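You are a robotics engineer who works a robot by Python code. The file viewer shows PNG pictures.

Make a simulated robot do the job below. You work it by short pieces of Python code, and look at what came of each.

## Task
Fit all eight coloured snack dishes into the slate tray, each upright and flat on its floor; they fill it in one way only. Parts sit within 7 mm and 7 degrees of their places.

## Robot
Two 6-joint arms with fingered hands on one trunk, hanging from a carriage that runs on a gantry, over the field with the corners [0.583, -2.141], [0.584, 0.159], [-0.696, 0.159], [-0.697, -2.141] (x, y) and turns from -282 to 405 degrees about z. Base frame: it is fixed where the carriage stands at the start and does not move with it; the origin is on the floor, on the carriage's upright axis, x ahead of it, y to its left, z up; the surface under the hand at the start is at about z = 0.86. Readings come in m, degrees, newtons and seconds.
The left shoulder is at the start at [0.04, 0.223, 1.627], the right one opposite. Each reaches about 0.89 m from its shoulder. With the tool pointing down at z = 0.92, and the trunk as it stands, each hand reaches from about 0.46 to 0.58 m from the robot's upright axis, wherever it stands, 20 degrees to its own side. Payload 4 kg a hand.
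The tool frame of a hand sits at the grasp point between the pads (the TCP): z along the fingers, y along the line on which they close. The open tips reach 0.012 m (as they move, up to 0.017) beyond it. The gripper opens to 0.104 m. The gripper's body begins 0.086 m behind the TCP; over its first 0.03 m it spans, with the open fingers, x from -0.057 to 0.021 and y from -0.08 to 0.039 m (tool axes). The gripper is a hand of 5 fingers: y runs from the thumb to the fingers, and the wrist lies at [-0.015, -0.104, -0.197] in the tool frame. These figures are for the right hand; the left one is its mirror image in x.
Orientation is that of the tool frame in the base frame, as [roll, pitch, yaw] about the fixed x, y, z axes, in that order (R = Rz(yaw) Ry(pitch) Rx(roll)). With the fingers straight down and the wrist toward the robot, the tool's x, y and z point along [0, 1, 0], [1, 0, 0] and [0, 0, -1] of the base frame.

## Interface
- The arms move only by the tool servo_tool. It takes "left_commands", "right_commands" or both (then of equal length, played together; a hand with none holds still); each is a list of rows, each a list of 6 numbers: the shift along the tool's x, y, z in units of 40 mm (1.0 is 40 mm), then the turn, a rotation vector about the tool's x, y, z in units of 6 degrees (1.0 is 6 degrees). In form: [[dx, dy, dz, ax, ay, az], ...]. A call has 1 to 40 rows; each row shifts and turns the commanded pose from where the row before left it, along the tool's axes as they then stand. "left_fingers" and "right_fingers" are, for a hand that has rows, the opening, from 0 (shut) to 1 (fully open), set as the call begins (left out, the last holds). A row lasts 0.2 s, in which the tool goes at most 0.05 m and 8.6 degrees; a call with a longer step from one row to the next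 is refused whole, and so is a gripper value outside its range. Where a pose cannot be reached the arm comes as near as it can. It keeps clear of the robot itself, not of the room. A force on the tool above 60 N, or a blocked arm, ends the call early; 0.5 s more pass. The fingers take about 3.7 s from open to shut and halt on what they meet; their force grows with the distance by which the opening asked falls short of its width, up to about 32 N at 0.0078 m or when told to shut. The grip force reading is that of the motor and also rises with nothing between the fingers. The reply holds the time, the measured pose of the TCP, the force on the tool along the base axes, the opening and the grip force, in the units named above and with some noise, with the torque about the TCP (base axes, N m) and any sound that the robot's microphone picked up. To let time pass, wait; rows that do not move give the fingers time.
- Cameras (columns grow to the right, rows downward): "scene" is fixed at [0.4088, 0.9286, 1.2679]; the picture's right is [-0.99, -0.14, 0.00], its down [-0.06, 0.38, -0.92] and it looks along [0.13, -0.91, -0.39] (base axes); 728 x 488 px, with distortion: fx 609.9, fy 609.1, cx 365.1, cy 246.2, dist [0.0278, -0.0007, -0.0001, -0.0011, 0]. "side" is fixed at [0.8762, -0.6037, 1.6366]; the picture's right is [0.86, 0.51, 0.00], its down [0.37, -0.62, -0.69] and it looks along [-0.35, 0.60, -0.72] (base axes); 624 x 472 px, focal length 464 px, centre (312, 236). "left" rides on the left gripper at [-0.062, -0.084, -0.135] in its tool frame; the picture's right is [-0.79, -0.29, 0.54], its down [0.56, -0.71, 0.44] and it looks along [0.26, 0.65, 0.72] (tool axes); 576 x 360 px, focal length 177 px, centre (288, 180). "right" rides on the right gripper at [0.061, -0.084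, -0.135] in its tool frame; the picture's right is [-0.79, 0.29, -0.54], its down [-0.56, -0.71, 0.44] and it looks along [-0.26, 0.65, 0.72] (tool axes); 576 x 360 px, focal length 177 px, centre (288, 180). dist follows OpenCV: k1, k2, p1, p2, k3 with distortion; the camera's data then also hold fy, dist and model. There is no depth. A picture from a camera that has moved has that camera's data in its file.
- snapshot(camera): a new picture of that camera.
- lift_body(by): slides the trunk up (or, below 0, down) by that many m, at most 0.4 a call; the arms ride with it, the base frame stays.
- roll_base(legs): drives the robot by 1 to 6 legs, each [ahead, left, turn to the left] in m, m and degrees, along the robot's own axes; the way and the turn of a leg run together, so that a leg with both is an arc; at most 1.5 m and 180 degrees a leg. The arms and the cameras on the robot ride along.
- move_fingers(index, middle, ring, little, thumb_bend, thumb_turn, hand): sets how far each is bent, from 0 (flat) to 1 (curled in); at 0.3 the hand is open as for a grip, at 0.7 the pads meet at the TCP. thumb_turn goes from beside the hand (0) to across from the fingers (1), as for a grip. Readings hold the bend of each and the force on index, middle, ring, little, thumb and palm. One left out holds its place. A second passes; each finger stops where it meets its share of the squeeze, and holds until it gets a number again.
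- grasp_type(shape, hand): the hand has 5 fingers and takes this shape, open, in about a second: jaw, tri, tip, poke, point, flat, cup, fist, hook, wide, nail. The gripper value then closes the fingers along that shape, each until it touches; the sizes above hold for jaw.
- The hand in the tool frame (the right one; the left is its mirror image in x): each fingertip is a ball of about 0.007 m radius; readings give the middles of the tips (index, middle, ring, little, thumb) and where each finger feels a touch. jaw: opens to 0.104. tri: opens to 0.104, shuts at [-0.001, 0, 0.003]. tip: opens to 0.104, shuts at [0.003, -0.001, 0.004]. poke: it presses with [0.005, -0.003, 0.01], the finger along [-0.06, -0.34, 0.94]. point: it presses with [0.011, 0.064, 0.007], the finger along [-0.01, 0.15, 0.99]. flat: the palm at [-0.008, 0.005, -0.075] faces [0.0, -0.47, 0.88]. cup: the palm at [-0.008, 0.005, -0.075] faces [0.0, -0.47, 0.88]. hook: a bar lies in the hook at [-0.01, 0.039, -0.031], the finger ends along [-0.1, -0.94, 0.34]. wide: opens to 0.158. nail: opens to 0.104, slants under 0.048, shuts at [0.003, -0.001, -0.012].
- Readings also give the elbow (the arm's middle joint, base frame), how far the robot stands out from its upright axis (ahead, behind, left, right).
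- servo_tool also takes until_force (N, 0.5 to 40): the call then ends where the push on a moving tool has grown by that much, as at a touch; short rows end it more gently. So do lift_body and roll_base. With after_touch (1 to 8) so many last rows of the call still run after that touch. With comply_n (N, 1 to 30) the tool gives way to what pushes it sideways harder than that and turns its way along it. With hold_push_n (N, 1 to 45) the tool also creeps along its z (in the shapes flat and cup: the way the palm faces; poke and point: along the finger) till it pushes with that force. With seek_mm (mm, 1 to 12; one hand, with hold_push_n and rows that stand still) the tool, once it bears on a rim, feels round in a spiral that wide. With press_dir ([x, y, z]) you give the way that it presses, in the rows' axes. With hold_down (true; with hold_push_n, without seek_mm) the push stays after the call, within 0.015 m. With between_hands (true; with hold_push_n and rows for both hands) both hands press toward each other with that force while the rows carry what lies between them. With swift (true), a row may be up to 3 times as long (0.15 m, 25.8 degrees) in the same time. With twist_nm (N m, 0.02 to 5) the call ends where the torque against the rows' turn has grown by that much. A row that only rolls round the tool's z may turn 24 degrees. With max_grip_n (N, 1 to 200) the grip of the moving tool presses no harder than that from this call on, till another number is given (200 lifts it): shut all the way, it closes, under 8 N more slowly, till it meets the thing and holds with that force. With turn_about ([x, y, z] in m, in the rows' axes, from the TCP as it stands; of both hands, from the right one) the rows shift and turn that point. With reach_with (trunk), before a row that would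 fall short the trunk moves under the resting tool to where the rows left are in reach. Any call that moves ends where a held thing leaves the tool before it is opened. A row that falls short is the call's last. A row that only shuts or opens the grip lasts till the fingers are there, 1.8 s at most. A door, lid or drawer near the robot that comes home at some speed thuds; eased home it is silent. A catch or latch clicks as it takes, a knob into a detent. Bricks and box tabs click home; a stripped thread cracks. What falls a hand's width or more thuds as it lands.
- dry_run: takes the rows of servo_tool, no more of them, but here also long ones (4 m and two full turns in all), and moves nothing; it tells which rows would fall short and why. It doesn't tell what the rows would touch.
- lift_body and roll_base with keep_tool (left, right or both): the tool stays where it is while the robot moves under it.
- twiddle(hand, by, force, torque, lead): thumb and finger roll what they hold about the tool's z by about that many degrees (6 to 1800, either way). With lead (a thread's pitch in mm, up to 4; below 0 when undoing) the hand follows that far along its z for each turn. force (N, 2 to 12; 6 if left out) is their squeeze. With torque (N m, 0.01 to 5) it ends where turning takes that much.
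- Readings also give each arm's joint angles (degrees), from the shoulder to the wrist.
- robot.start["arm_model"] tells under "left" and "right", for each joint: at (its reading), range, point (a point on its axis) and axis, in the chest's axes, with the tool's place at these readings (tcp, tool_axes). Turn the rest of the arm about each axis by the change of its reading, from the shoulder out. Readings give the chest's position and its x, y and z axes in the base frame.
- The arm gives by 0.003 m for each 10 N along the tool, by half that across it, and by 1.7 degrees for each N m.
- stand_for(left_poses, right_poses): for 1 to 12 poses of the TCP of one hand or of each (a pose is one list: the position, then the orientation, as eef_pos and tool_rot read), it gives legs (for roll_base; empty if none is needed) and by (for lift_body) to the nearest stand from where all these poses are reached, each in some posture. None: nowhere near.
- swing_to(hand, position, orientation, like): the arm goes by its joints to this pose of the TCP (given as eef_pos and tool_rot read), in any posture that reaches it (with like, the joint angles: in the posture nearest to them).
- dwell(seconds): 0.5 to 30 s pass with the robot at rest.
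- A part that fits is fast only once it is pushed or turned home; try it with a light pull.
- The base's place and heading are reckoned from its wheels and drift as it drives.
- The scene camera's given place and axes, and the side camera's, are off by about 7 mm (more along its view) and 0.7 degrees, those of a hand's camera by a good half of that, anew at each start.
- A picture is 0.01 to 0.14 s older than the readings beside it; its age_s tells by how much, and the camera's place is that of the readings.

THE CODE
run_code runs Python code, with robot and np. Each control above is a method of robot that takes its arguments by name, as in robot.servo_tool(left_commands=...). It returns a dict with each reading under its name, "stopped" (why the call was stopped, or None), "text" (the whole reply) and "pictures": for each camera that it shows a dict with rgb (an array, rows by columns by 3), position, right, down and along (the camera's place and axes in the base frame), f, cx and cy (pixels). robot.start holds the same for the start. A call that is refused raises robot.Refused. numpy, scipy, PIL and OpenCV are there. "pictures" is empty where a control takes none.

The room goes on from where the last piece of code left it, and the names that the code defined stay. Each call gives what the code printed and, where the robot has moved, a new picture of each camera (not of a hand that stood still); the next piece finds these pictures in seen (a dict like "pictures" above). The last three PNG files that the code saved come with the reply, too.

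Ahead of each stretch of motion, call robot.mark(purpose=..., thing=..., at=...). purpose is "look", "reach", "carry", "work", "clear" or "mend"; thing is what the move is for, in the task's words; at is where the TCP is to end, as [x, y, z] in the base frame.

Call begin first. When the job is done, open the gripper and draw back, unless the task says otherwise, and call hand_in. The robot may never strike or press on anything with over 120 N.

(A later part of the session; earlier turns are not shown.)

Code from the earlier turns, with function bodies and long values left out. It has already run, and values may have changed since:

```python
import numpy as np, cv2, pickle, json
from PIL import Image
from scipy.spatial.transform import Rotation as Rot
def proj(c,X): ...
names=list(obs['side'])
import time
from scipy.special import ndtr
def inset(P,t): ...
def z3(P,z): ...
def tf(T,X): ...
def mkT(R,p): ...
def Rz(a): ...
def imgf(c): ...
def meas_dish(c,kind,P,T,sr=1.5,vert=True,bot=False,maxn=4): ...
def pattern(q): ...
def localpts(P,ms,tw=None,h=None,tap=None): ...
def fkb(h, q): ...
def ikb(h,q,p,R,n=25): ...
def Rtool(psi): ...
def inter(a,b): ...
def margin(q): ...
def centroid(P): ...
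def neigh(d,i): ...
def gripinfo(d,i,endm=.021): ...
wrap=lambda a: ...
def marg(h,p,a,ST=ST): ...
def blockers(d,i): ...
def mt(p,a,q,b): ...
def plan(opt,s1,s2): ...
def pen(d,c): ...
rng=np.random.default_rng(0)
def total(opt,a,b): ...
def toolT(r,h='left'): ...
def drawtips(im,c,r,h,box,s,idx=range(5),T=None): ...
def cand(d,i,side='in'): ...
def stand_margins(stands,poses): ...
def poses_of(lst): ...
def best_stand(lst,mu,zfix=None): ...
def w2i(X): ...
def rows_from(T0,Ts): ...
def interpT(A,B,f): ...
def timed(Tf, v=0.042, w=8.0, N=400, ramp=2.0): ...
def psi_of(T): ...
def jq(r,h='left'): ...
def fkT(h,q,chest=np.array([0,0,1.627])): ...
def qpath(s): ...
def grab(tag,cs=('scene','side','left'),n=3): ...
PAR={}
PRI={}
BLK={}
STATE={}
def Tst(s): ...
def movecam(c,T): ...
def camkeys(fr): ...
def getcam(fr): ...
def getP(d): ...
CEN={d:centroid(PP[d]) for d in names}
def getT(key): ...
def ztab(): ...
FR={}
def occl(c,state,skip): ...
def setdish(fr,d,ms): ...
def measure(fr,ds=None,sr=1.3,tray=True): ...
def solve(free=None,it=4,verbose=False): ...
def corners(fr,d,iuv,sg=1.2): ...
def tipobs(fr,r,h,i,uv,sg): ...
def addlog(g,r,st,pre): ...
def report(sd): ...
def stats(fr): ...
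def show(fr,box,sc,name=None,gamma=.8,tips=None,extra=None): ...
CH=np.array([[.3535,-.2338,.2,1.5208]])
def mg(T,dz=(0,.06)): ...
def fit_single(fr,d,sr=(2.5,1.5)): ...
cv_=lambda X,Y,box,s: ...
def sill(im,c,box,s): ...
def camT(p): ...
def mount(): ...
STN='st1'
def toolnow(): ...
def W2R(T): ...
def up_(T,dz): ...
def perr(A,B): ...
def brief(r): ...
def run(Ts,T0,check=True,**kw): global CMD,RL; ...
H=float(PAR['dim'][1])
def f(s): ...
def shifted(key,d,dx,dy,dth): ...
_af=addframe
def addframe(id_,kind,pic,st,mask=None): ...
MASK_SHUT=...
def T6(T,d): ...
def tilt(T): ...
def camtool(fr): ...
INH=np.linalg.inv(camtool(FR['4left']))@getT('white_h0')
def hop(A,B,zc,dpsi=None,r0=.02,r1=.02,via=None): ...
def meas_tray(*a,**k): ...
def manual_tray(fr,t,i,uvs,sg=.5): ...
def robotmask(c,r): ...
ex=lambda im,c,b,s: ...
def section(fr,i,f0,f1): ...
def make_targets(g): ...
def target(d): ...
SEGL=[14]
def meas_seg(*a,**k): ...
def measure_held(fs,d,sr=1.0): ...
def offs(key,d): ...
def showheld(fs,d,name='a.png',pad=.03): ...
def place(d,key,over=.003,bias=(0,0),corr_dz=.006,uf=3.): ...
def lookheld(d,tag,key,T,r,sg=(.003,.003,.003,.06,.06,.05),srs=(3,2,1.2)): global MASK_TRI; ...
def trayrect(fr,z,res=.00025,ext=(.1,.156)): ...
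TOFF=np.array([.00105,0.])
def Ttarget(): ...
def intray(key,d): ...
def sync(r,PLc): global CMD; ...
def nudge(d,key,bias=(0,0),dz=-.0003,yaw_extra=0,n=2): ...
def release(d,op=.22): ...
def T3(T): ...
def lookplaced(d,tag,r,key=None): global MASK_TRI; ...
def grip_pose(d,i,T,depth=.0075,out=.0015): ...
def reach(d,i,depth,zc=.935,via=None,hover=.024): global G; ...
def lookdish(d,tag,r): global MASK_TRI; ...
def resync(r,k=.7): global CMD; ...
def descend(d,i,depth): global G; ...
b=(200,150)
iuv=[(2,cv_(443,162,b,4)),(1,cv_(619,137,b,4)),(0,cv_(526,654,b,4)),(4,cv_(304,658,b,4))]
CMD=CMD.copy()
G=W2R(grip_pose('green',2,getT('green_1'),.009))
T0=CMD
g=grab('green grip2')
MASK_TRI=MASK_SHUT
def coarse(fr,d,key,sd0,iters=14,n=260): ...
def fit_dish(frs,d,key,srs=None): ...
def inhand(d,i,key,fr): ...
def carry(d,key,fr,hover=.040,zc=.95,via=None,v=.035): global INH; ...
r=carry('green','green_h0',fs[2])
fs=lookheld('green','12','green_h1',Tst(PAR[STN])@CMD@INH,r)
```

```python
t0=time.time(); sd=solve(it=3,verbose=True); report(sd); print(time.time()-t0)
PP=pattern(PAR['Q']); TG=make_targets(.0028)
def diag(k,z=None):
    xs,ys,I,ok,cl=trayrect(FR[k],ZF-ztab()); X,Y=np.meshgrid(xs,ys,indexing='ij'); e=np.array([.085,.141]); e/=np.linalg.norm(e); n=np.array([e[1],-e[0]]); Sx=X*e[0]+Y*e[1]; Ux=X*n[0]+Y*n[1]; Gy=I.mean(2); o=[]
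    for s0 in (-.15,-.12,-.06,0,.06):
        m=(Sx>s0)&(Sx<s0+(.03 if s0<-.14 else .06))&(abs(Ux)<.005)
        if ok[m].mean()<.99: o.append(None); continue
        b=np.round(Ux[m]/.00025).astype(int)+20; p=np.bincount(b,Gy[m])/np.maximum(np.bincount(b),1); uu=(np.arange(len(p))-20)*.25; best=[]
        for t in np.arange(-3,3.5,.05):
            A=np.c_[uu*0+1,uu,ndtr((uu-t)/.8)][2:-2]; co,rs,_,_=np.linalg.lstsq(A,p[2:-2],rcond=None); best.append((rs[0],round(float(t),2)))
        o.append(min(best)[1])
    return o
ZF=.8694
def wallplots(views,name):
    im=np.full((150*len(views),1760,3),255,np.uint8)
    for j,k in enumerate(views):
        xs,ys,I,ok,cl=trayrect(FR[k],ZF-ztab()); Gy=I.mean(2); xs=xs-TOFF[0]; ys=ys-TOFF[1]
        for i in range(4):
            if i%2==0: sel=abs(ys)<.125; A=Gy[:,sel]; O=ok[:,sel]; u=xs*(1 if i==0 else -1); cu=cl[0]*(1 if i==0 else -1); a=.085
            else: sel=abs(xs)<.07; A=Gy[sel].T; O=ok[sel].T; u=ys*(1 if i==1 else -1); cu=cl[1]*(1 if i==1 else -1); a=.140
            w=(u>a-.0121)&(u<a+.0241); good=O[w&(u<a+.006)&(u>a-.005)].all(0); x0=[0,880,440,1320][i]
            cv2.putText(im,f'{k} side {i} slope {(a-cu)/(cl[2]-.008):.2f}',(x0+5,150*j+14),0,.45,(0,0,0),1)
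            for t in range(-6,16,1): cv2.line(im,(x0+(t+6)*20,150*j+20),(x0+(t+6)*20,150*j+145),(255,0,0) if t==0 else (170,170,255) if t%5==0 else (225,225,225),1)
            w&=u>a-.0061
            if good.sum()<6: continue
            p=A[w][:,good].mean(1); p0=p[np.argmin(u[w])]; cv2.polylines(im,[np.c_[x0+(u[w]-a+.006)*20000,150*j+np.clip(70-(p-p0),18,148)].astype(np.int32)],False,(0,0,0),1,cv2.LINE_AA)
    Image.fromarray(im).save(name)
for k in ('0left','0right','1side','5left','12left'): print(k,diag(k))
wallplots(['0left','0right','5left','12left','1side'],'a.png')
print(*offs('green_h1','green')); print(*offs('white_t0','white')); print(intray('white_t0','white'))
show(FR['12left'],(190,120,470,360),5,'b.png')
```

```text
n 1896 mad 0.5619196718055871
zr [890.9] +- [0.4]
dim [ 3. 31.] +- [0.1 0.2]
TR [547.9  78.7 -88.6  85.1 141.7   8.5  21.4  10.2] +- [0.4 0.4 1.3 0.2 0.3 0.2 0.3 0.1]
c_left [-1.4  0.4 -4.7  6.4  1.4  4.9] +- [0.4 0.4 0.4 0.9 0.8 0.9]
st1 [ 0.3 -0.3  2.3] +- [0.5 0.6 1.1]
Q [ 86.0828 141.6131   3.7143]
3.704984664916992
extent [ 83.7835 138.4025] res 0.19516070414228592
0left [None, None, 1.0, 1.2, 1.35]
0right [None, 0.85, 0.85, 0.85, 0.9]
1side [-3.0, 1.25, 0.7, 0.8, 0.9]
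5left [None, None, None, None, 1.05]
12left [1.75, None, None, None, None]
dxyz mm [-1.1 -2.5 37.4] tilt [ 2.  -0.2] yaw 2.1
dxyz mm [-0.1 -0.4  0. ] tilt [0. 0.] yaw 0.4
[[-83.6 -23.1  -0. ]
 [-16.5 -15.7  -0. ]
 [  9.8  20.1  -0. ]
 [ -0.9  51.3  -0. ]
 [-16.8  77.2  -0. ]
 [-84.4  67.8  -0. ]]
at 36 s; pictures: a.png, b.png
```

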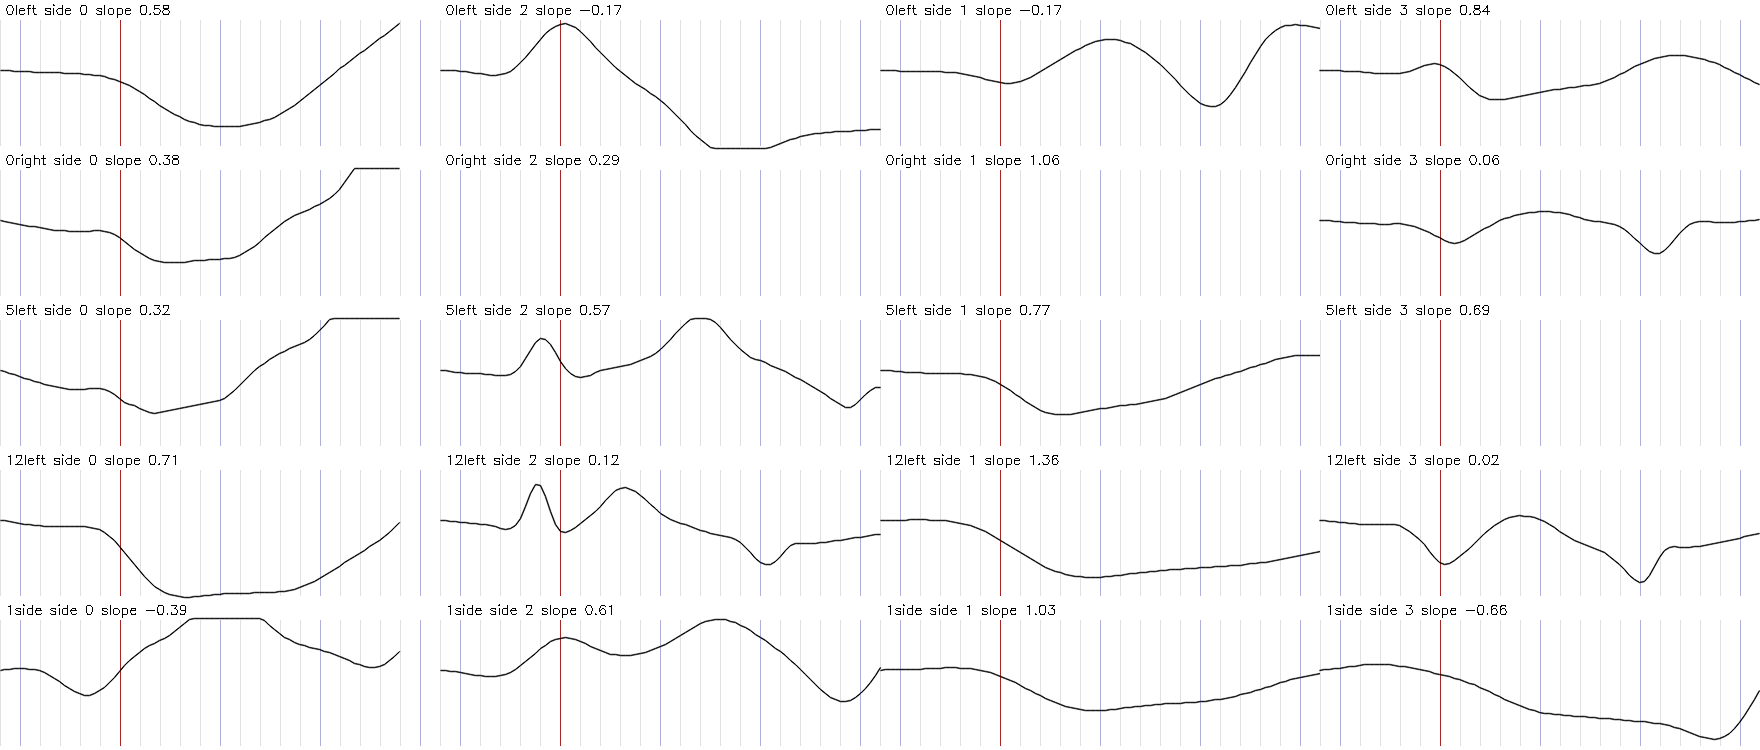

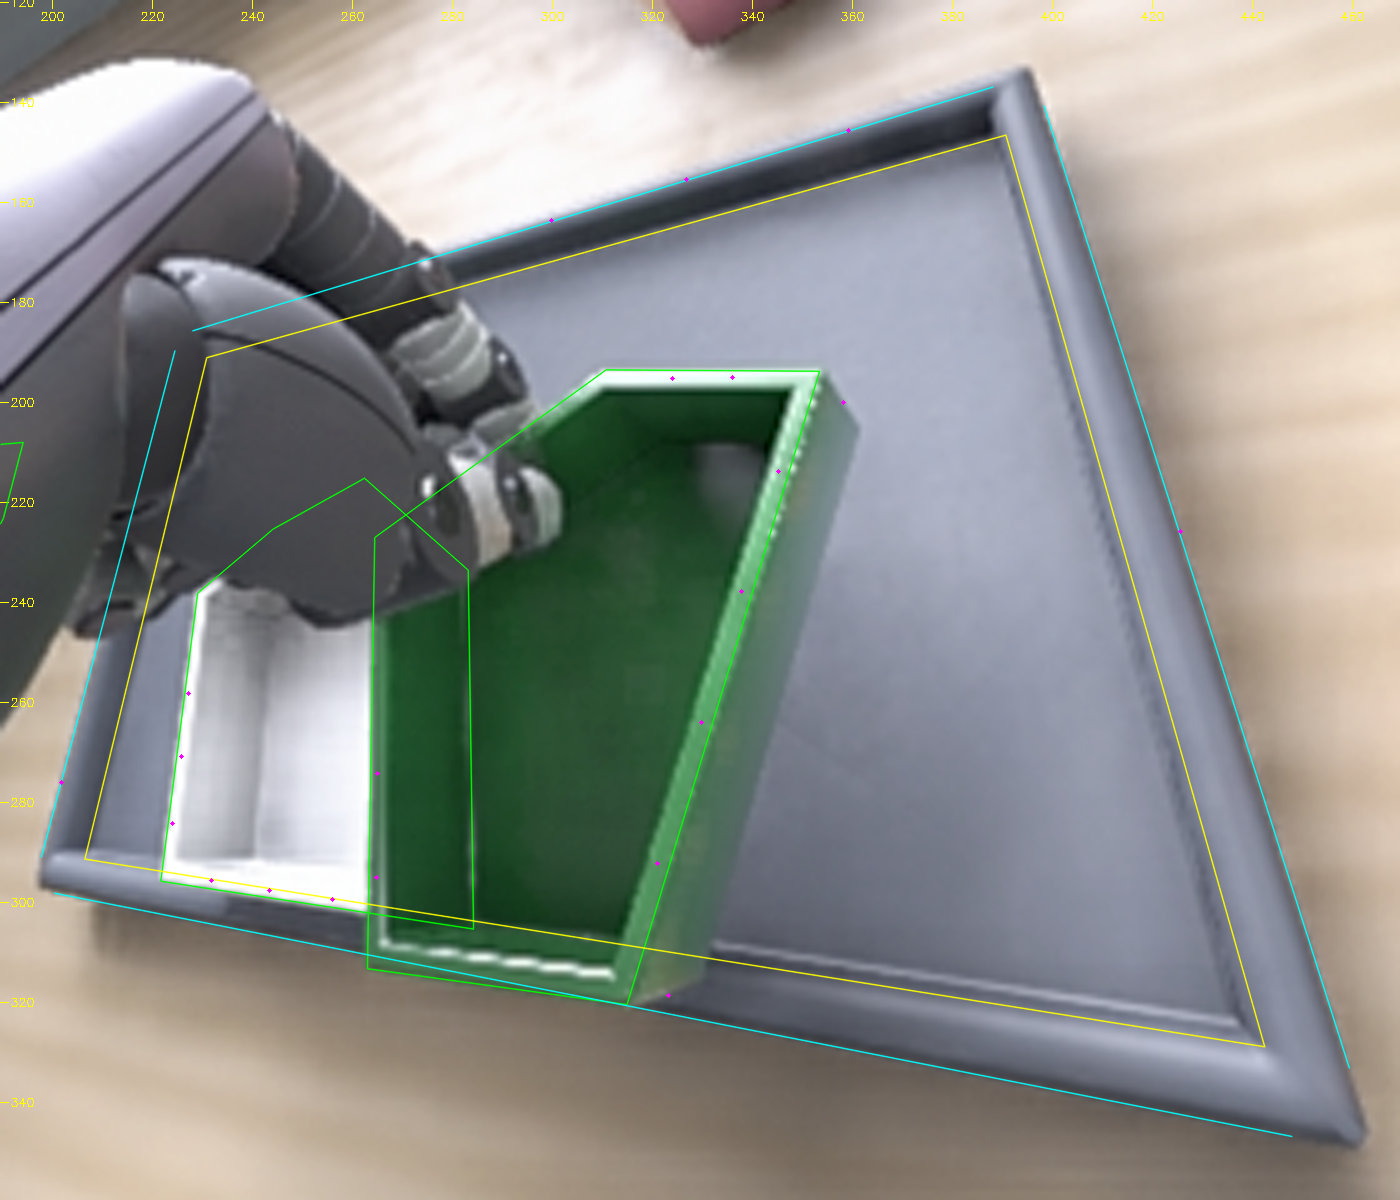

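```python
TG=make_targets(.003)
def place(d,key,over=.003,bias=(0,0),appr=(0,0),corr_dz=.003,uf=4.,yaw_extra=0,stop_at=None):
    Tg=target(d).copy(); c=tf(Tg,np.r_[CEN[d],0])[0]; R=Rz(yaw_extra); Tg=mkT(R,c-R@c+np.r_[bias,0])@Tg; Ts_=Tst(PAR[STN]); Tc=getT(key); PLc=np.linalg.inv(Ts_)@Tg@np.linalg.inv(Tc)@Ts_@CMD
    def at(z):
        T=up_(PLc,z); T[:2,3]+=np.array(appr)*np.clip((z-.002)/.005,0,1); return T
    h=(T6(Tc,d)-T6(Tg,d))[2]; z=h-corr_dz; A=at(z); Ts=[interpT(CMD,A,.6),A]; end=-over if stop_at is None else stop_at
    while z>end+1e-6:
        z=max(z-(min(.005,max(z-.002,.0012)) if z>.002 else .0012),end); Ts.append(at(z))
    robot.mark(purpose='carry',thing=d+' snack dish',at=PLc[:3,3].round(4).tolist())
    Tin=np.linalg.inv(Ts_@CMD)@Tc
    r=run(Ts,CMD,until_force=uf); print('  vs place',*perr(toolT(r),PLc),*perr(toolnow(),PLc))
    if r['stopped']: globals()['CMD']=at((toolT(r)[2,3]+toolnow()[2,3])/2-PLc[2,3])
    return r,Ts_@CMD@Tin
r,Te=place('green','green_h1',appr=(.0007,-.0007))
fs=lookheld('green','13','green_h2',Te,r); print(*offs('green_h2','green')); inhand('green',2,'green_h2',fs[2]); print(intray('green_h2','green')); showheld(fs,'green',pad=.02)
```

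```text
extent [ 83.8802 138.6985] res 0.15248518784651
{'stopped': "stopped in row 14 (left hand): the force on the tool changed by as much as was asked; the commanded pose now lies on the row's line, as far along as the tool got", 'time_s': 39.3, 'eef_pos': [0.5393, 0.0357, 0.8955], 'wrist_force': [0.4, -0.2, -0.5], 'ft_torque': [0.0, -0.03, 0.01], 'opening': 0.0, 'gripper_force': 30.2, 'finger forces': [17.2, 12.9, 0.0, 0.1, 30.3, 0.0]} chest z 1.5207 tips [[-0.0061, 0.0073, 0.004], [0.0097, 0.0063, 0.0027], [0.001, -0.0064, 0.0034]]
['left_touch: [[-0.006, 0.0031, 0.0037], [0.0104, 0.0023, 0.0025], -, -, [0.0, -0.0017, 0.0027]]', "stopped in row 14 (left hand): the force on the tool changed by as much as was asked; the commanded pose now lies on the row's line, as far along as the tool got"]
  reading vs aim [-0.5 -0.6  2. ] [ 0.05  0.18 -0.09]
  vs place [-0.5 -0.6 -1. ] [ 0.05  0.18 -0.09] [-0.9  1.7 -2.3] [ 0.09  0.31 -0.  ]
13scene {'green': (11, 0.8)}
13side {'green': (7, 0.7)}
13left {'white': (7, 0.7), 'pink': (9, 0.8), 'blue': (4, 0.6), 'tray': (11, 0.4), 'green': (8, 1.4)}
n [ 0.7  0.2 -0.   1.4  1.7  1.2] sd [0.2 0.2 0.3 7.2 9.  5.5]
dxyz mm [ 0.7  0.2 -0.2] tilt [0.6 0.5] yaw 0.0
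rim point in tool [ 0.7 -0.1 -7.1] [-0.9  2.3 -4. ]
[[ -83.5  -67.7    0.2]
 [   0.2 -105.1   -1. ]
 [   8.6  -68.2   -0.7]
 [ -16.5  -18.    -0. ]
 [ -83.6  -24.8    0.6]]
at 39 s; pictures: scene, left, side, a.png
```

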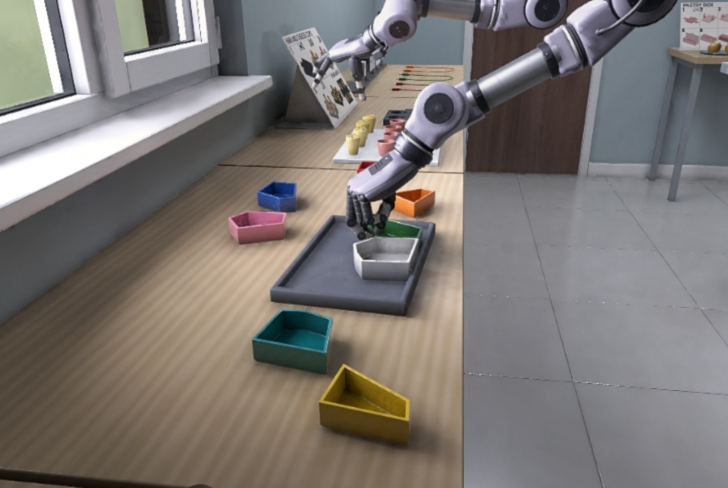

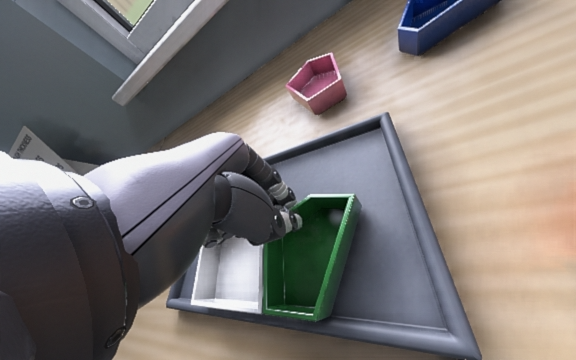

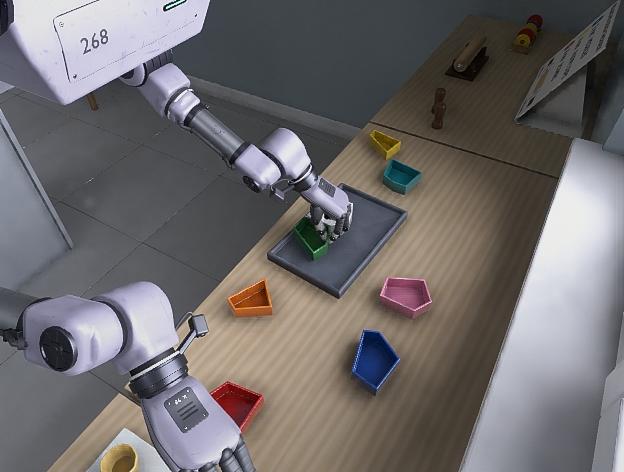

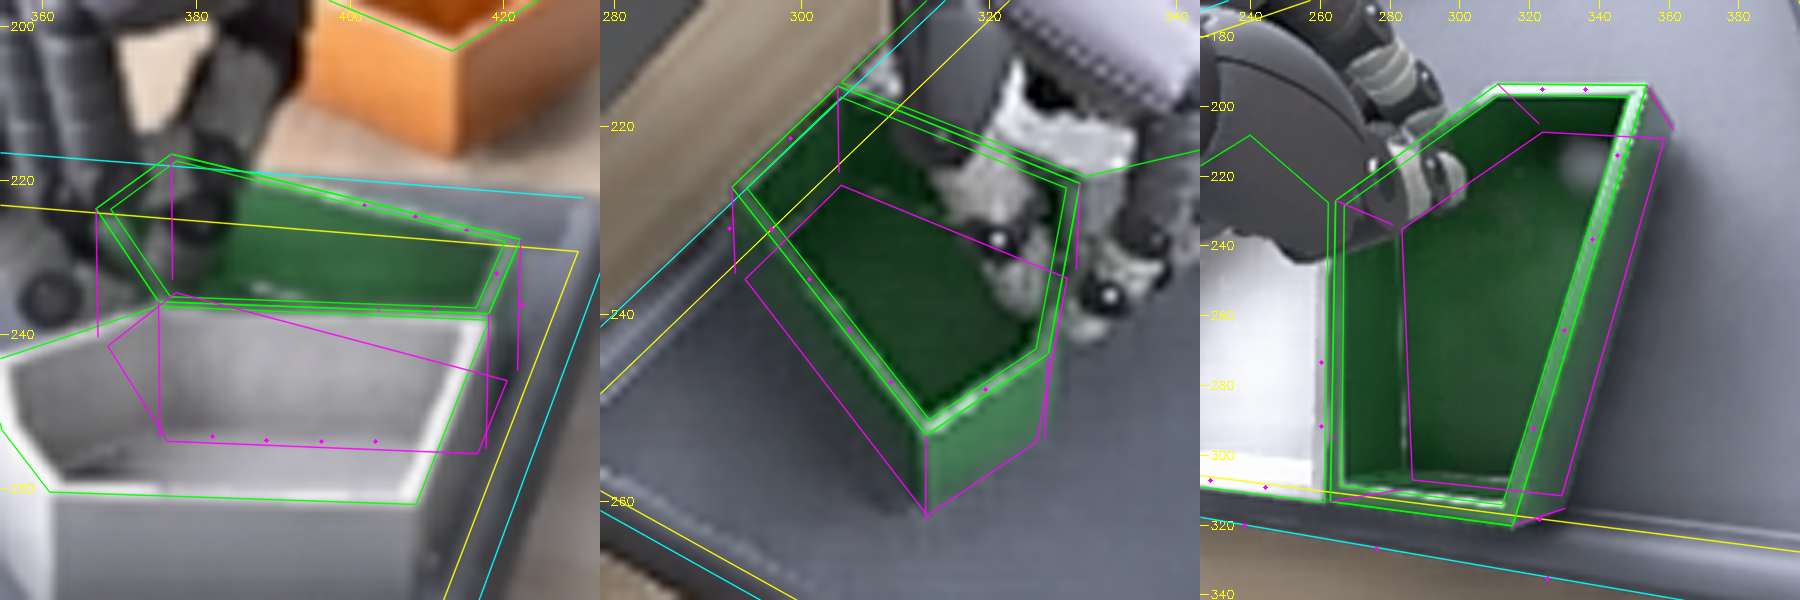

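```python
def hidden(c,X,state,skip):
    out=np.zeros(len(X),bool)
    for o,k in state.items():
        if o==skip: continue
        Ti=np.linalg.inv(getT(k)); A=tf(Ti,X); cl=tf(Ti,c['position'])[0]; P=inset(getP(o),-.0015); e=np.roll(P,-1,0)-P; N=np.c_[e[:,1],-e[:,0],np.zeros(len(P))]; Dd=np.sum(N[:,:2]*P,1)
        N=np.vstack([N,[0,0,1],[0,0,-1]]); Dd=np.r_[Dd,.003,H]; num=Dd-A@N.T; den=(cl-A)@N.T; t=num/np.where(abs(den)<1e-12,1e-12,den)
        out|=np.maximum(np.where(den<0,t,-9).max(1),0)<np.minimum(np.where(den>0,t,9).min(1),1)
    return out
def measure_held(fs,d,sr=1.0):
    for fr in fs:
        c=getcam(fr); SEGL[0]=14 if fr['kind']=='left' else 7; T=getT(fr['state'][d])
        try: ms=meas_dish(c,fr['kind'],getP(d),T,sr=sr,bot=fr['kind']=='scene')
        finally: SEGL[0]=14
        if ms:
            hd=hidden(c,tf(T,localpts(getP(d),ms)),fr['state'],d); ms=[m for m,h in zip(ms,hd) if not h]
        setdish(fr,d,ms)
        if ms:
            b=BLK[fr['id'],d]; w=.55 if fr['kind']=='left' else .8; BLK[fr['id'],d]=(b[0],(lambda f=b[1],w=w:f()*w),ms)
measure_held(fs,'green'); solve(['green_h2','n_13left']); print(*offs('green_h2','green'))
r=release('green'); fs=lookplaced('green','14',r)
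print([fit_single(fr,'teal') for fr in fs[:2]])
o=fit_single(fs[0],'teal'); assert o and abs(o[0])<1.5 and abs(o[1])<1.5 and o[3]>=8
r=reach('teal',3,.0085); fs=lookdish('teal','15',r); show(fs[2],(200,150,450,360),4,'a.png',tips=r,gamma=.6)
```

```text
dxyz mm [ 0.8  0.1 -0.5] tilt [-0.   0.9] yaw 0.2
{'stopped': None, 'time_s': 40.9, 'eef_pos': [0.5378, 0.0363, 0.8942], 'wrist_force': [0.4, -0.8, -0.8], 'ft_torque': [0.01, 0.04, 0.02], 'opening': 0.0236, 'gripper_force': 0.1, 'finger forces': [0.0, 0.1, 0.0, 0.1, 0.0, 0.0]} chest z 1.5207 tips [[-0.0068, 0.0188, 0.0048], [0.0097, 0.0192, 0.0039], [-0.0002, -0.0186, 0.0029]]
['left_mean force: [0.12, 0.09, -0.05]', 'right_mean force: [0.12, 0.12, 0.11]']
  reading vs aim [-2.  -0.  -0.6] [ 0.02  0.28 -0.09]
14scene {'green': (5, 1.2)}
14side {'green': (8, 0.7)}
14left {'white': (6, 0.6), 'pink': (9, 1.0), 'blue': (4, 0.7), 'tray': (11, 0.5), 'green': (8, 0.6)}
dxyz mm [ 0.4 -0.2  0. ] tilt [0. 0.] yaw -0.1
[(np.float64(-0.1), np.float64(0.0), np.float64(0.2), 11, 0.5), (np.float64(0.1), np.float64(0.1), np.float64(0.3), 6, 0.6)]
{'stopped': None, 'time_s': 43.8, 'eef_pos': [0.5941, 0.3737, 0.9113], 'wrist_force': [-0.5, -1.1, -0.6], 'ft_torque': [0.0, 0.02, 0.06], 'opening': 0.0267, 'gripper_force': 0.1, 'finger forces': [0.1, 0.0, 0.0, 0.0, 0.0, 0.0]} chest z 1.5207 tips [[-0.0069, 0.0196, 0.0037], [0.0104, 0.02, 0.0034], [0.0003, -0.0209, 0.003]]
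  reading vs aim [-1.3  1.   1.4] [ 0.16 -0.23 -0.2 ]
cam vs aim [-1.   2.7 -1.4] [ 0.04 -0.24 -0.07]
15scene None
15side (-0.0, -0.4, 2.5, 4.0, 0.2)
15left (-0.1, 0.6, 2.1, 11.0, 2.8)
at 44 s; pictures: scene, left, side, a.png
```

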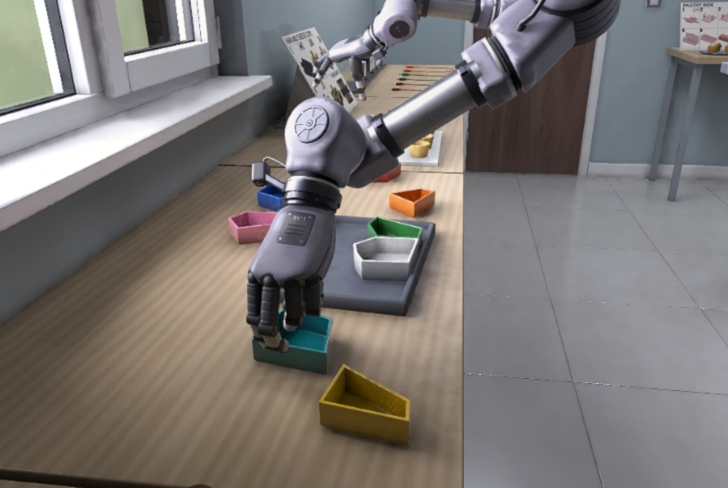

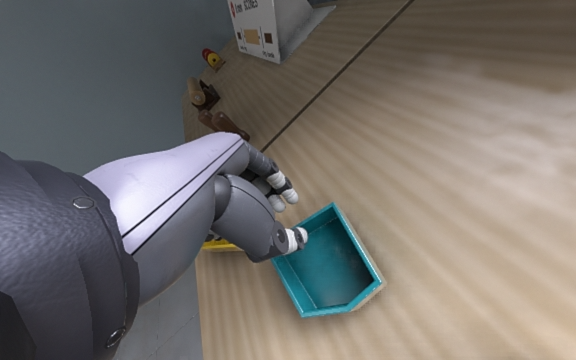

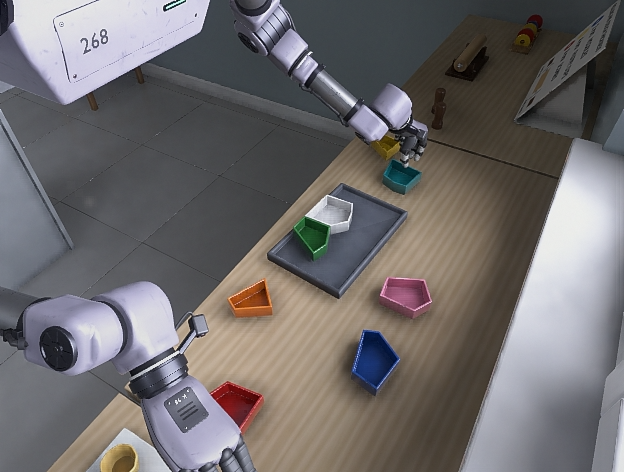

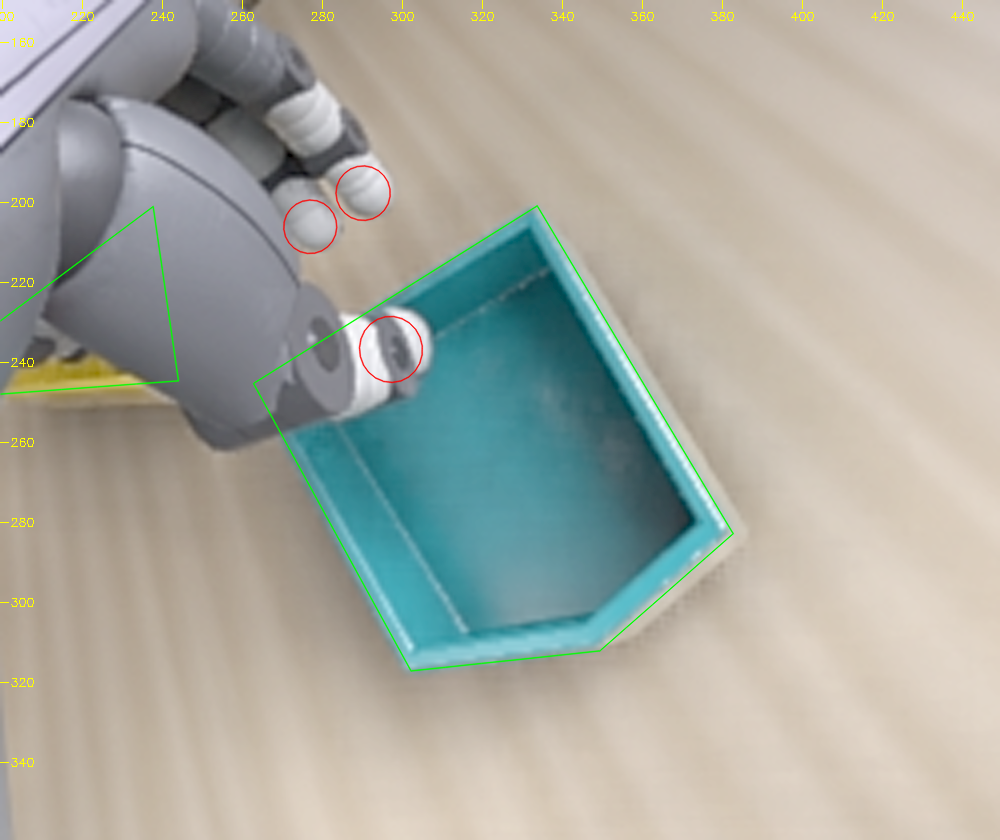

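```python
NP=(np.zeros(6),np.array([.001]*3+[.0017]*3))
for k in PRI:
    if k.startswith('n_'): PRI[k]=NP
def addframe(id_,kind,pic,st,mask=None):
    fr=_af(id_,kind,pic,st,mask)
    if kind in('left','right'): PRI['n_'+id_]=NP
    return fr
def grip_pose(d,i,T,depth=.0075,out=.0007):
    g,an,L,off,dep=gripinfo(d,i); no=np.array([np.cos(np.radians(an)),np.sin(np.radians(an))])
    return T@mkT(Rtool(an),np.r_[g+no*out,-(depth-.0035)])
def hoverfit(fs,d):
    global CMD
    lf=fs[2]
    for sr in (2,1.5,1.2): measure(lf,sr=sr); solve(['n_'+lf['id']])
    stats(lf); e=W2R(camtool(lf))[:3,3]-CMD[:3,3]; print('tool by picture',(e*1000).round(1)); CMD=CMD.copy(); CMD[:3,3]+=.6*e
def pinch(d,i,tag):
    global MASK_TRI
    r=run([CMD],CMD,check=False,left_fingers=0); assert r['left_gripper_force']>20
    r=robot.move_fingers(ring=.96,little=.96,hand='left'); brief(r); assert r['left_finger forces'][4]>15
    g=grab(d+' grip'); MASK_TRI=MASK_SHUT; T0=getT(STATE[d]); key=d+'_h0'; PAR[key]=T6(T0,d); PRI[key]=(PAR[key].copy(),np.array([.004,.004,.001,.02,.02,.05])); STATE[d]=key; fs=addlog(g,r,STN,tag); fit_dish(fs,d,key)
    for sr in (1.5,1.): measure_held(fs,d,sr); solve([key,'n_'+fs[2]['id']])
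    print('moved by pinch',((PAR[key]-T6(T0,d))*1000).round(1)); inhand(d,i,key,fs[2]); return fs
def over(d,i,tag,r):
    fs=lookheld(d,tag,d+'_h1',Tst(PAR[STN])@CMD@INH,r); print(*offs(d+'_h1',d)); inhand(d,i,d+'_h1',fs[2]); showheld(fs,d,pad=.02); return fs
hoverfit(fs,'teal')
for fr in fs[:2]: measure(fr,['green','white'],sr=1.2)
r=descend('teal',3,.0085); fs=pinch('teal',3,'16')
r=carry('teal','teal_h0',fs[2],hover=.041); fs=over('teal',3,'17',r)
```

```text
15left {'teal': (12, 1.3)}
tool by picture [0.6 1.4 1. ]
{'stopped': None, 'time_s': 44.8, 'eef_pos': [0.5949, 0.3724, 0.8844], 'wrist_force': [0.8, -0.2, 0.5], 'ft_torque': [-0.01, -0.02, -0.02], 'opening': 0.0267, 'gripper_force': 0.0, 'finger forces': [0.0, 0.1, 0.0, 0.1, 0.1, 0.0]} chest z 1.5207 tips [[-0.0069, 0.0196, 0.0037], [0.0104, 0.02, 0.0034], [0.0003, -0.0209, 0.003]]
  reading vs aim [-0.4  0.5 -1.5] [ 0.16 -0.23 -0.2 ]
{'stopped': None, 'time_s': 46.3, 'eef_pos': [0.5948, 0.3722, 0.8843], 'wrist_force': [-0.3, 0.2, -0.3], 'ft_torque': [0.02, -0.02, -0.03], 'opening': 0.0007, 'gripper_force': 31.8, 'finger forces': [14.8, 11.5, 0.0, 0.0, 26.3, 0.1]} chest z 1.5207 tips [[-0.0064, 0.0037, 0.0033], [0.01, 0.0041, 0.0032], [-0.0004, -0.0083, 0.0018]]
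['left_mean force: [-0.04, -0.08, -0.17]', 'left_touch: [[-0.0059, -0.0005, 0.0043], [0.0103, 0.0005, 0.0033], -, -, [0.0012, -0.0041, 0.0022]]', 'right_mean force: [-0.19, -0.31, 0.03]']
  reading vs aim [-0.5  0.3 -1.6] [ 0.16 -0.23 -0.2 ]
{'stopped': None, 'time_s': 47.2, 'eef_pos': [0.595, 0.3723, 0.8845], 'wrist_force': [-0.4, -0.7, -0.4], 'ft_torque': [0.03, -0.04, -0.02], 'opening': 0.0, 'gripper_force': 29.7, 'finger forces': [17.2, 12.6, 0.0, 0.0, 30.0, 0.0]} chest z 1.5207 tips [[-0.0064, 0.0037, 0.0033], [0.01, 0.0041, 0.0032], [-0.0004, -0.0083, 0.0018]]
['left_mean force: [-0.39, -0.2, 0.1]', 'left_touch: [[-0.006, 0.0, 0.0039], [0.0105, 0.0004, 0.0031], -, -, [0.0, -0.0044, 0.0019]]', 'right_mean force: [-0.08, 0.17, 0.05]']
moved by pinch [ -0.   -1.1   0.3 -11.6   3.3  32.6]
rim point in tool [ 1.2 -1.8 -5.6] [ 0.9  0.4 -2. ]
Traceback (most recent call last):
  File "code45", line 29, in <module>
    r=carry('teal','teal_h0',fs[2],hover=.041); fs=over('teal',3,'17',r)
  File "code41", line 33, in carry
    return run(timed(hop(CMD,Hv,zc,r0=.025,via=via),v=v),CMD)
  File "code26", line 19, in run
    t=robot.dry_run(left_commands=rows)['text']; assert t.startswith('every row'),t
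                                                        ~~~~~~~~~~~~^^^^^^^^^^^^^
AssertionError: left hand would fall short: row 14, 15 (row 14: the arm would meet the robot's body; short by 0.014 m and 3.0 degrees; the last pose is in reach with the trunk moved by 0.05 m; with reach_with the robot looks for a place from which the rows are in reach)
left fingertips at the last pose, as now bent (base frame): [[0.625, -0.035, 0.932], [0.627, -0.019, 0.933], [0.611, -0.001, 0.992], [0.612, 0.014, 0.997], [0.614, -0.027, 0.934]]
at 47 s; pictures: scene, left, side
```

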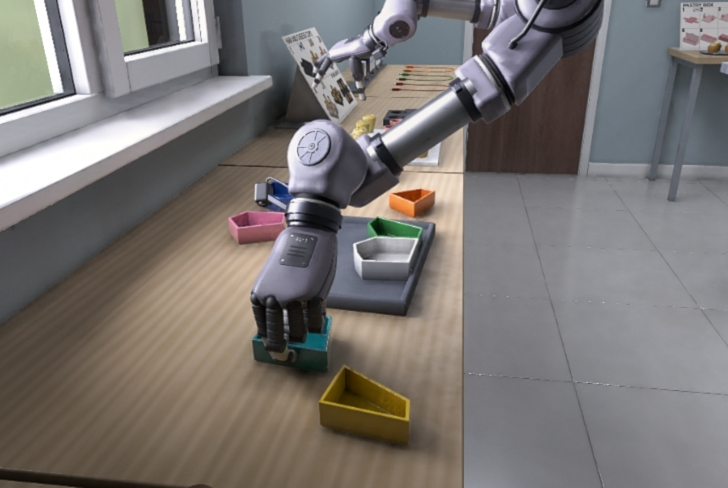

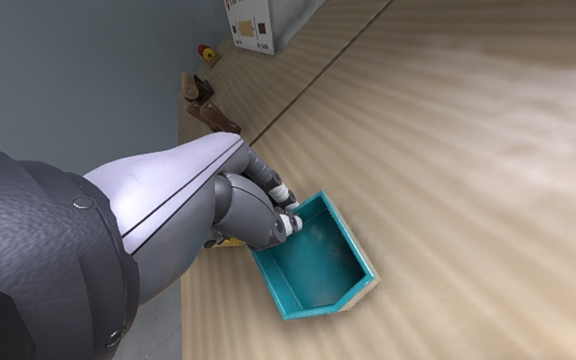

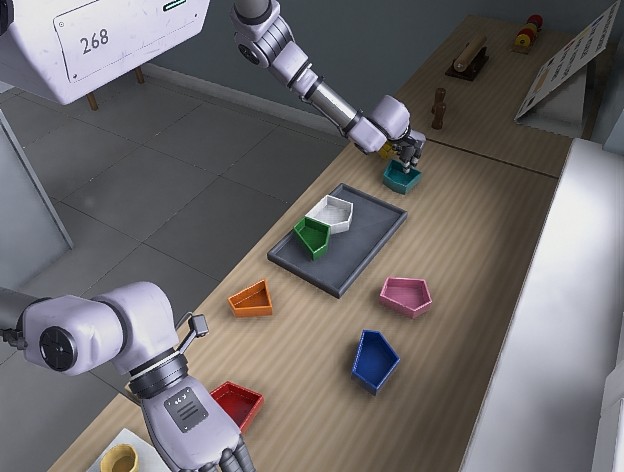

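```python
TC=mkT(Rz(.2),[.3535,-.2338,1.5207])
def dry_to(T,n=6):
    rows=rows_from(CMD,[interpT(CMD,T,(k+1)/n) for k in range(n)]); return robot.dry_run(left_commands=rows)['text'].split('\n')[0]
def ikw(T,Tc=None):
    Tc=TC if Tc is None else Tc; L=np.linalg.inv(Tc)@T; q,e,sv,_=ikb('left',np.radians([[20,10,70,0,-65,psi_of(L)*.8]]),L[None,:3,3],L[None,:3,:3],30); return np.degrees(q[0]).round(1),round(float(e[0]),4)
PL=W2R(target('teal')@np.linalg.inv(INH)); print(ikw(PL),ikw(up_(PL,.041)))
t0=time.time()
for q1,el in ((-40,110),(-20,100),(0,85),(15,65),(30,45)):
    o=[]
    for ab in (-6,-9,-12,-15,-18):
        t,R,_,_=fkb('left',np.radians([[q1,ab,el,0,-55,30]])); s=dry_to(TC@mkT(R[0],t[0])); o.append('ok' if s.startswith('every') else 'body' if 'body' in s else s[:70])
    print(q1,el,o)
print(time.time()-t0)
```

```text
(array([-32.3,  -9.9, 106.2,   2.3, -36.8, -16.8]), 0.0) (array([-34.4, -11.8, 115.1,   1.6, -43.7, -18. ]), 0.0)
-40 110 ['ok', 'ok', 'body', 'body', 'body']
-20 100 ['ok', 'ok', 'body', 'body', 'body']
0 85 ['ok', 'ok', 'body', 'body', 'body']
15 65 ['ok', 'ok', 'body', 'body', 'body']
30 45 ['ok', 'ok', 'ok', 'body', 'body']
5.644636392593384
at 47 s; pictures: scene, side
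```

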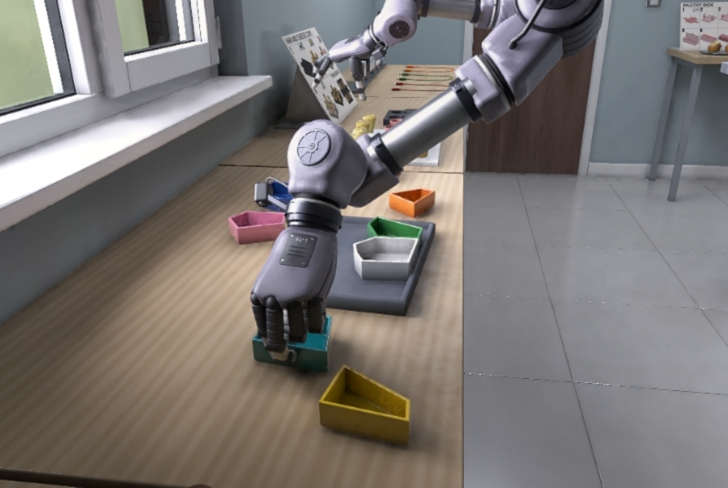

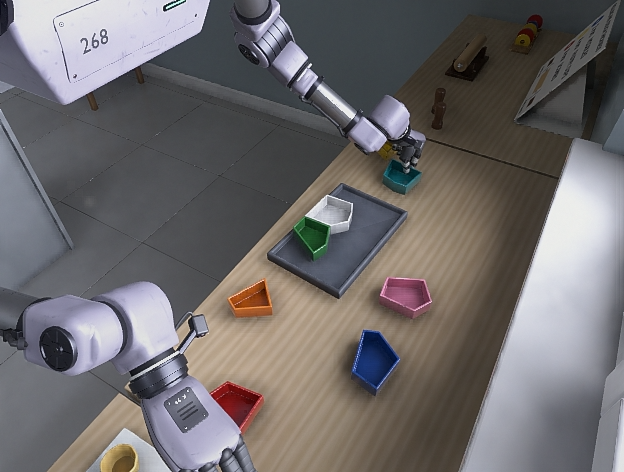

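```python
def margin(q):
    d=np.degrees(q)
    return np.min([d[:,0]+66,(d[:,1]+10)*3,(d[:,2]-2)*.6,144-d[:,2],164-abs(d[:,3]),115+d[:,4],-d[:,4]*.8,172-abs(d[:,5])],0)
def poses_of(lst):
    out=[]
    for a in lst:
        c=cand(*a); p0,a0=(c['p1'],c['a1']) if a[0]=='teal' else (c['p0'],c['a0'])
        for z in (.886,.945): out+=[np.r_[p0,z,a0],np.r_[c['p1'],z+.005,c['a1']-3]]
    return np.array(out)
al=[('teal',3),('pink',0),('yellow',2),('red',0),('orange',2),('blue',1)]
print(stand_margins(CH,poses_of(al)).reshape(-1,4).round())
for z in (None,1.5207):
    for lst,mu in ((al,[.1,-.28,-20,1.5]),(al[:3],[.25,-.27,-8,1.5]),(al[3:],[.1,-.4,-20,1.5]),([al[1]]+al[3:],[.1,-.4,-20,1.5]),([al[0],al[2]],[.25,-.27,-8,1.5]),(al[:3]+al[4:],[.15,-.28,-20,1.5])):
        print([a[0] for a in lst],*best_stand(lst,mu,z))
```

```text
[[  -4.   -1.  -13.  -10.]
 [  29.    6.   20.   -2.]
 [  27.   29.   18.   20.]
 [-105.   29. -164.   24.]
 [ -30.   27.  -47.   30.]
 [ -13.   42.  -29.   38.]]
['teal', 'pink', 'yellow', 'red', 'orange', 'blue'] [  0.1197  -0.2809 -33.3076   1.5073] [24. -1. -2.  3. -3. 21.]
['teal', 'pink', 'yellow'] [ 0.2516 -0.2636 -7.2797  1.5222] [30. 27. 26.]
['red', 'orange', 'blue'] [  0.0789  -0.4292 -14.9547   1.4523] [22. 19. 24.]
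['pink', 'red', 'orange', 'blue'] [  0.1656  -0.3543 -24.5253   1.5074] [-1.  5. -1. 25.]
['teal', 'yellow'] [  0.1603  -0.2258 -14.0441   1.5187] [32. 29.]
['teal', 'pink', 'yellow', 'orange', 'blue'] [  0.1303  -0.3153 -27.9185   1.4874] [26.  0. -5. -5. 23.]
['teal', 'pink', 'yellow', 'red', 'orange', 'blue'] [  0.126   -0.2771 -34.0256   1.5207] [23. -1. -5.  6. -4. 22.]
['teal', 'pink', 'yellow'] [ 0.2497 -0.2637 -7.1453  1.5207] [31. 26. 26.]
['red', 'orange', 'blue'] [  0.1058  -0.3956 -19.1166   1.5207] [20. 14. 20.]
['pink', 'red', 'orange', 'blue'] [  0.2153  -0.3999 -21.2872   1.5207] [ 0.  5. -1. 23.]
['teal', 'yellow'] [  0.1855  -0.2378 -11.5782   1.5207] [32. 28.]
['teal', 'pink', 'yellow', 'orange', 'blue'] [  0.1275  -0.281  -33.1815   1.5207] [23. -2. -5. -4. 23.]
at 47 s; pictures: none, as the robot has not moved
```

```python
X=np.array([[.31,-.29,-2,1.5207],[.29,-.28,-4,1.5207],[.267,-.29,-6.6,1.5207],[.27,-.275,-5,1.5207],[.33,-.3,0,1.5207],[.31,-.3,0,1.5207],[.30,-.28,-3,1.5207]])
print(np.c_[X[:,:3],stand_margins(X,poses_of(al[:3])).round()])
```

```text
[[ 0.31  -0.29  -2.    30.    31.    30.    29.    31.    37.    23.    37.    22.    33.    26.    23.   ]
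 [ 0.29  -0.28  -4.    30.    31.    31.    30.    32.    36.    24.    37.    23.    33.    26.    23.   ]
 [ 0.267 -0.29  -6.6   30.    31.    33.    32.    28.    44.    26.    38.    21.    36.    25.    25.   ]
 [ 0.27  -0.275 -5.    31.    32.    32.    32.    29.    36.    25.    37.    24.    33.    27.    25.   ]
 [ 0.33  -0.3    0.    30.    31.    29.    28.    30.    38.    22.    39.    20.    33.    25.    22.   ]
 [ 0.31  -0.3    0.    31.    32.    31.    30.    30.    38.    22.    38.    21.    31.    26.    24.   ]
 [ 0.3   -0.28  -3.    29.    31.    29.    30.    32.    34.    24.    34.    23.    33.    26.    23.   ]]
at 47 s; pictures: none, as the robot has not moved
```

```python
def baseT(r):
    x,y,h=r['robot x, y, heading']; return mkT(Rz(h),[x,y,0])
def roll(leg,new,r_before,**kw):
    global CMD,STN,TC,RL
    RL=r=robot.roll_base(legs=[leg],**kw); brief(r); print(r_before['robot x, y, heading'],r['robot x, y, heading'],r_before['chest position'],r['chest position']); assert r['stopped'] is None
    Dm=baseT(r)@np.linalg.inv(baseT(r_before)); CMD=Dm@CMD; TC=Dm@TC; PAR[new]=PAR[STN].copy(); PRI[new]=(PAR[STN].copy(),np.array([.003,.003,.008])); STN=new
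    print('reading vs aim',*perr(toolT(r),CMD),*perr(toolnow(),CMD)); return r
leg=[-.035,-.06,0]
Hv=mkT(Rtool(psi_of(PL)),PL[:3,3]+[-leg[0],-leg[1],.044])
robot.mark(purpose='carry',thing='teal snack dish',at=PL[:3,3].round(4).tolist())
r=run(timed(hop(CMD,Hv,.945,r0=.025),v=.035),CMD); assert r['stopped'] is None
r=roll(leg,'st2',r)
def lookheld(d,tag,key,T,r,sg=(.003,.003,.003,.06,.06,.05),newstand=False):
    global MASK_TRI
    g=grab(d+tag); PAR[key]=T6(T,d); STATE[d]=key; MASK_TRI=MASK_SHUT; fs=addlog(g,r,STN,tag); lf=fs[2]; others=[o for o in names if o!=d]; fr_=['n_'+lf['id']]+([STN] if newstand else [])
    for sr in ((3,2,1.2) if newstand else (2,1.2)):
        measure(lf,others,sr=sr)
        if any(k[0]==lf['id'] for k in BLK): solve(fr_,it=3)
    PRI[key]=(PAR[key].copy(),np.array(sg)); fit_dish(fs,d,key)
    for sr in (1.6,1.2,1.): measure_held(fs,d,sr); sd=solve([key]+fr_,it=3)
    for fr in fs: stats(fr)
    print('n',(PAR['n_'+lf['id']]*1000).round(1),'sd',(sd[key]*1000).round(1),STN,(PAR[STN]*1000).round(1)); return fs
fs=lookheld('teal','17','teal_h1',Tst(PAR[STN])@CMD@INH,r,newstand=True); print(*offs('teal_h1','teal')); inhand('teal',3,'teal_h1',fs[2]); showheld(fs,'teal',pad=.03)
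```

```text
{'stopped': None, 'time_s': 50.6, 'eef_pos': [0.6576, 0.0313, 0.9397], 'wrist_force': [-0.1, 0.5, -1.5], 'ft_torque': [0.01, -0.05, 0.02], 'opening': 0.0, 'gripper_force': 30.0, 'finger forces': [17.1, 12.3, 0.0, 0.1, 29.5, 0.0]} chest z 1.5207 tips [[-0.0064, 0.0037, 0.0033], [0.01, 0.0041, 0.0032], [-0.0004, -0.0083, 0.0018]]
['left_touch: [[-0.0066, 0.0019, 0.0036], [0.0103, 0.0004, 0.0031], -, -, [0.0005, -0.004, 0.0022]]']
  reading vs aim [-0.9 -0.5  0.2] [ 0.16 -0.32 -0.2 ]
{'stopped': None, 'time_s': 52.2, 'eef_pos': [0.6221, -0.0283, 0.9399], 'wrist_force': [0.0, 0.2, -1.7], 'ft_torque': [0.02, -0.05, 0.01], 'opening': 0.0, 'gripper_force': 29.9, 'finger forces': [17.1, 12.4, 0.0, 0.1, 29.5, 0.0]} chest z 1.5204 tips [[-0.0064, 0.0037, 0.0033], [0.01, 0.0041, 0.0032], [-0.0004, -0.0083, 0.0018]]
['left_touch: [[-0.0063, 0.0006, 0.0042], [0.01, -0.0003, 0.003], -, -, [0.0006, -0.005, 0.0016]]']
[0.3544, -0.2336, 0.2] [0.3206, -0.2939, 0.4] [0.3534, -0.2338, 1.5207] [0.3192, -0.2942, 1.5204]
reading vs aim [-1.6 -0.9  0.4] [ 0.1  -0.01 -0.2 ] [-0.8  0.5 -0.8] [ 0.08  0.09 -0.18]
17scene {'teal': (8, 0.9)}
17side {'teal': (8, 1.6)}
17left {'green': (3, 1.1), 'white': (1, 0.0), 'pink': (4, 2.0), 'blue': (13, 0.9), 'orange': (4, 0.8), 'tray': (7, 0.4), 'teal': (7, 0.3)}
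n [-0.  -0.1 -0.3  1.  -0.9 -0.1] sd [ 0.3  0.2  0.3  5.6 13.6  7.8] st2 [-0.5 -1.  -0.6]
dxyz mm [-0.5 -1.4 45.6] tilt [2.2 1. ] yaw 0.9
rim point in tool [ 0.1 -0.6 -6.9] [ 1.2  2.  -3.1]
at 52 s; pictures: scene, right, left, side, a.png
```

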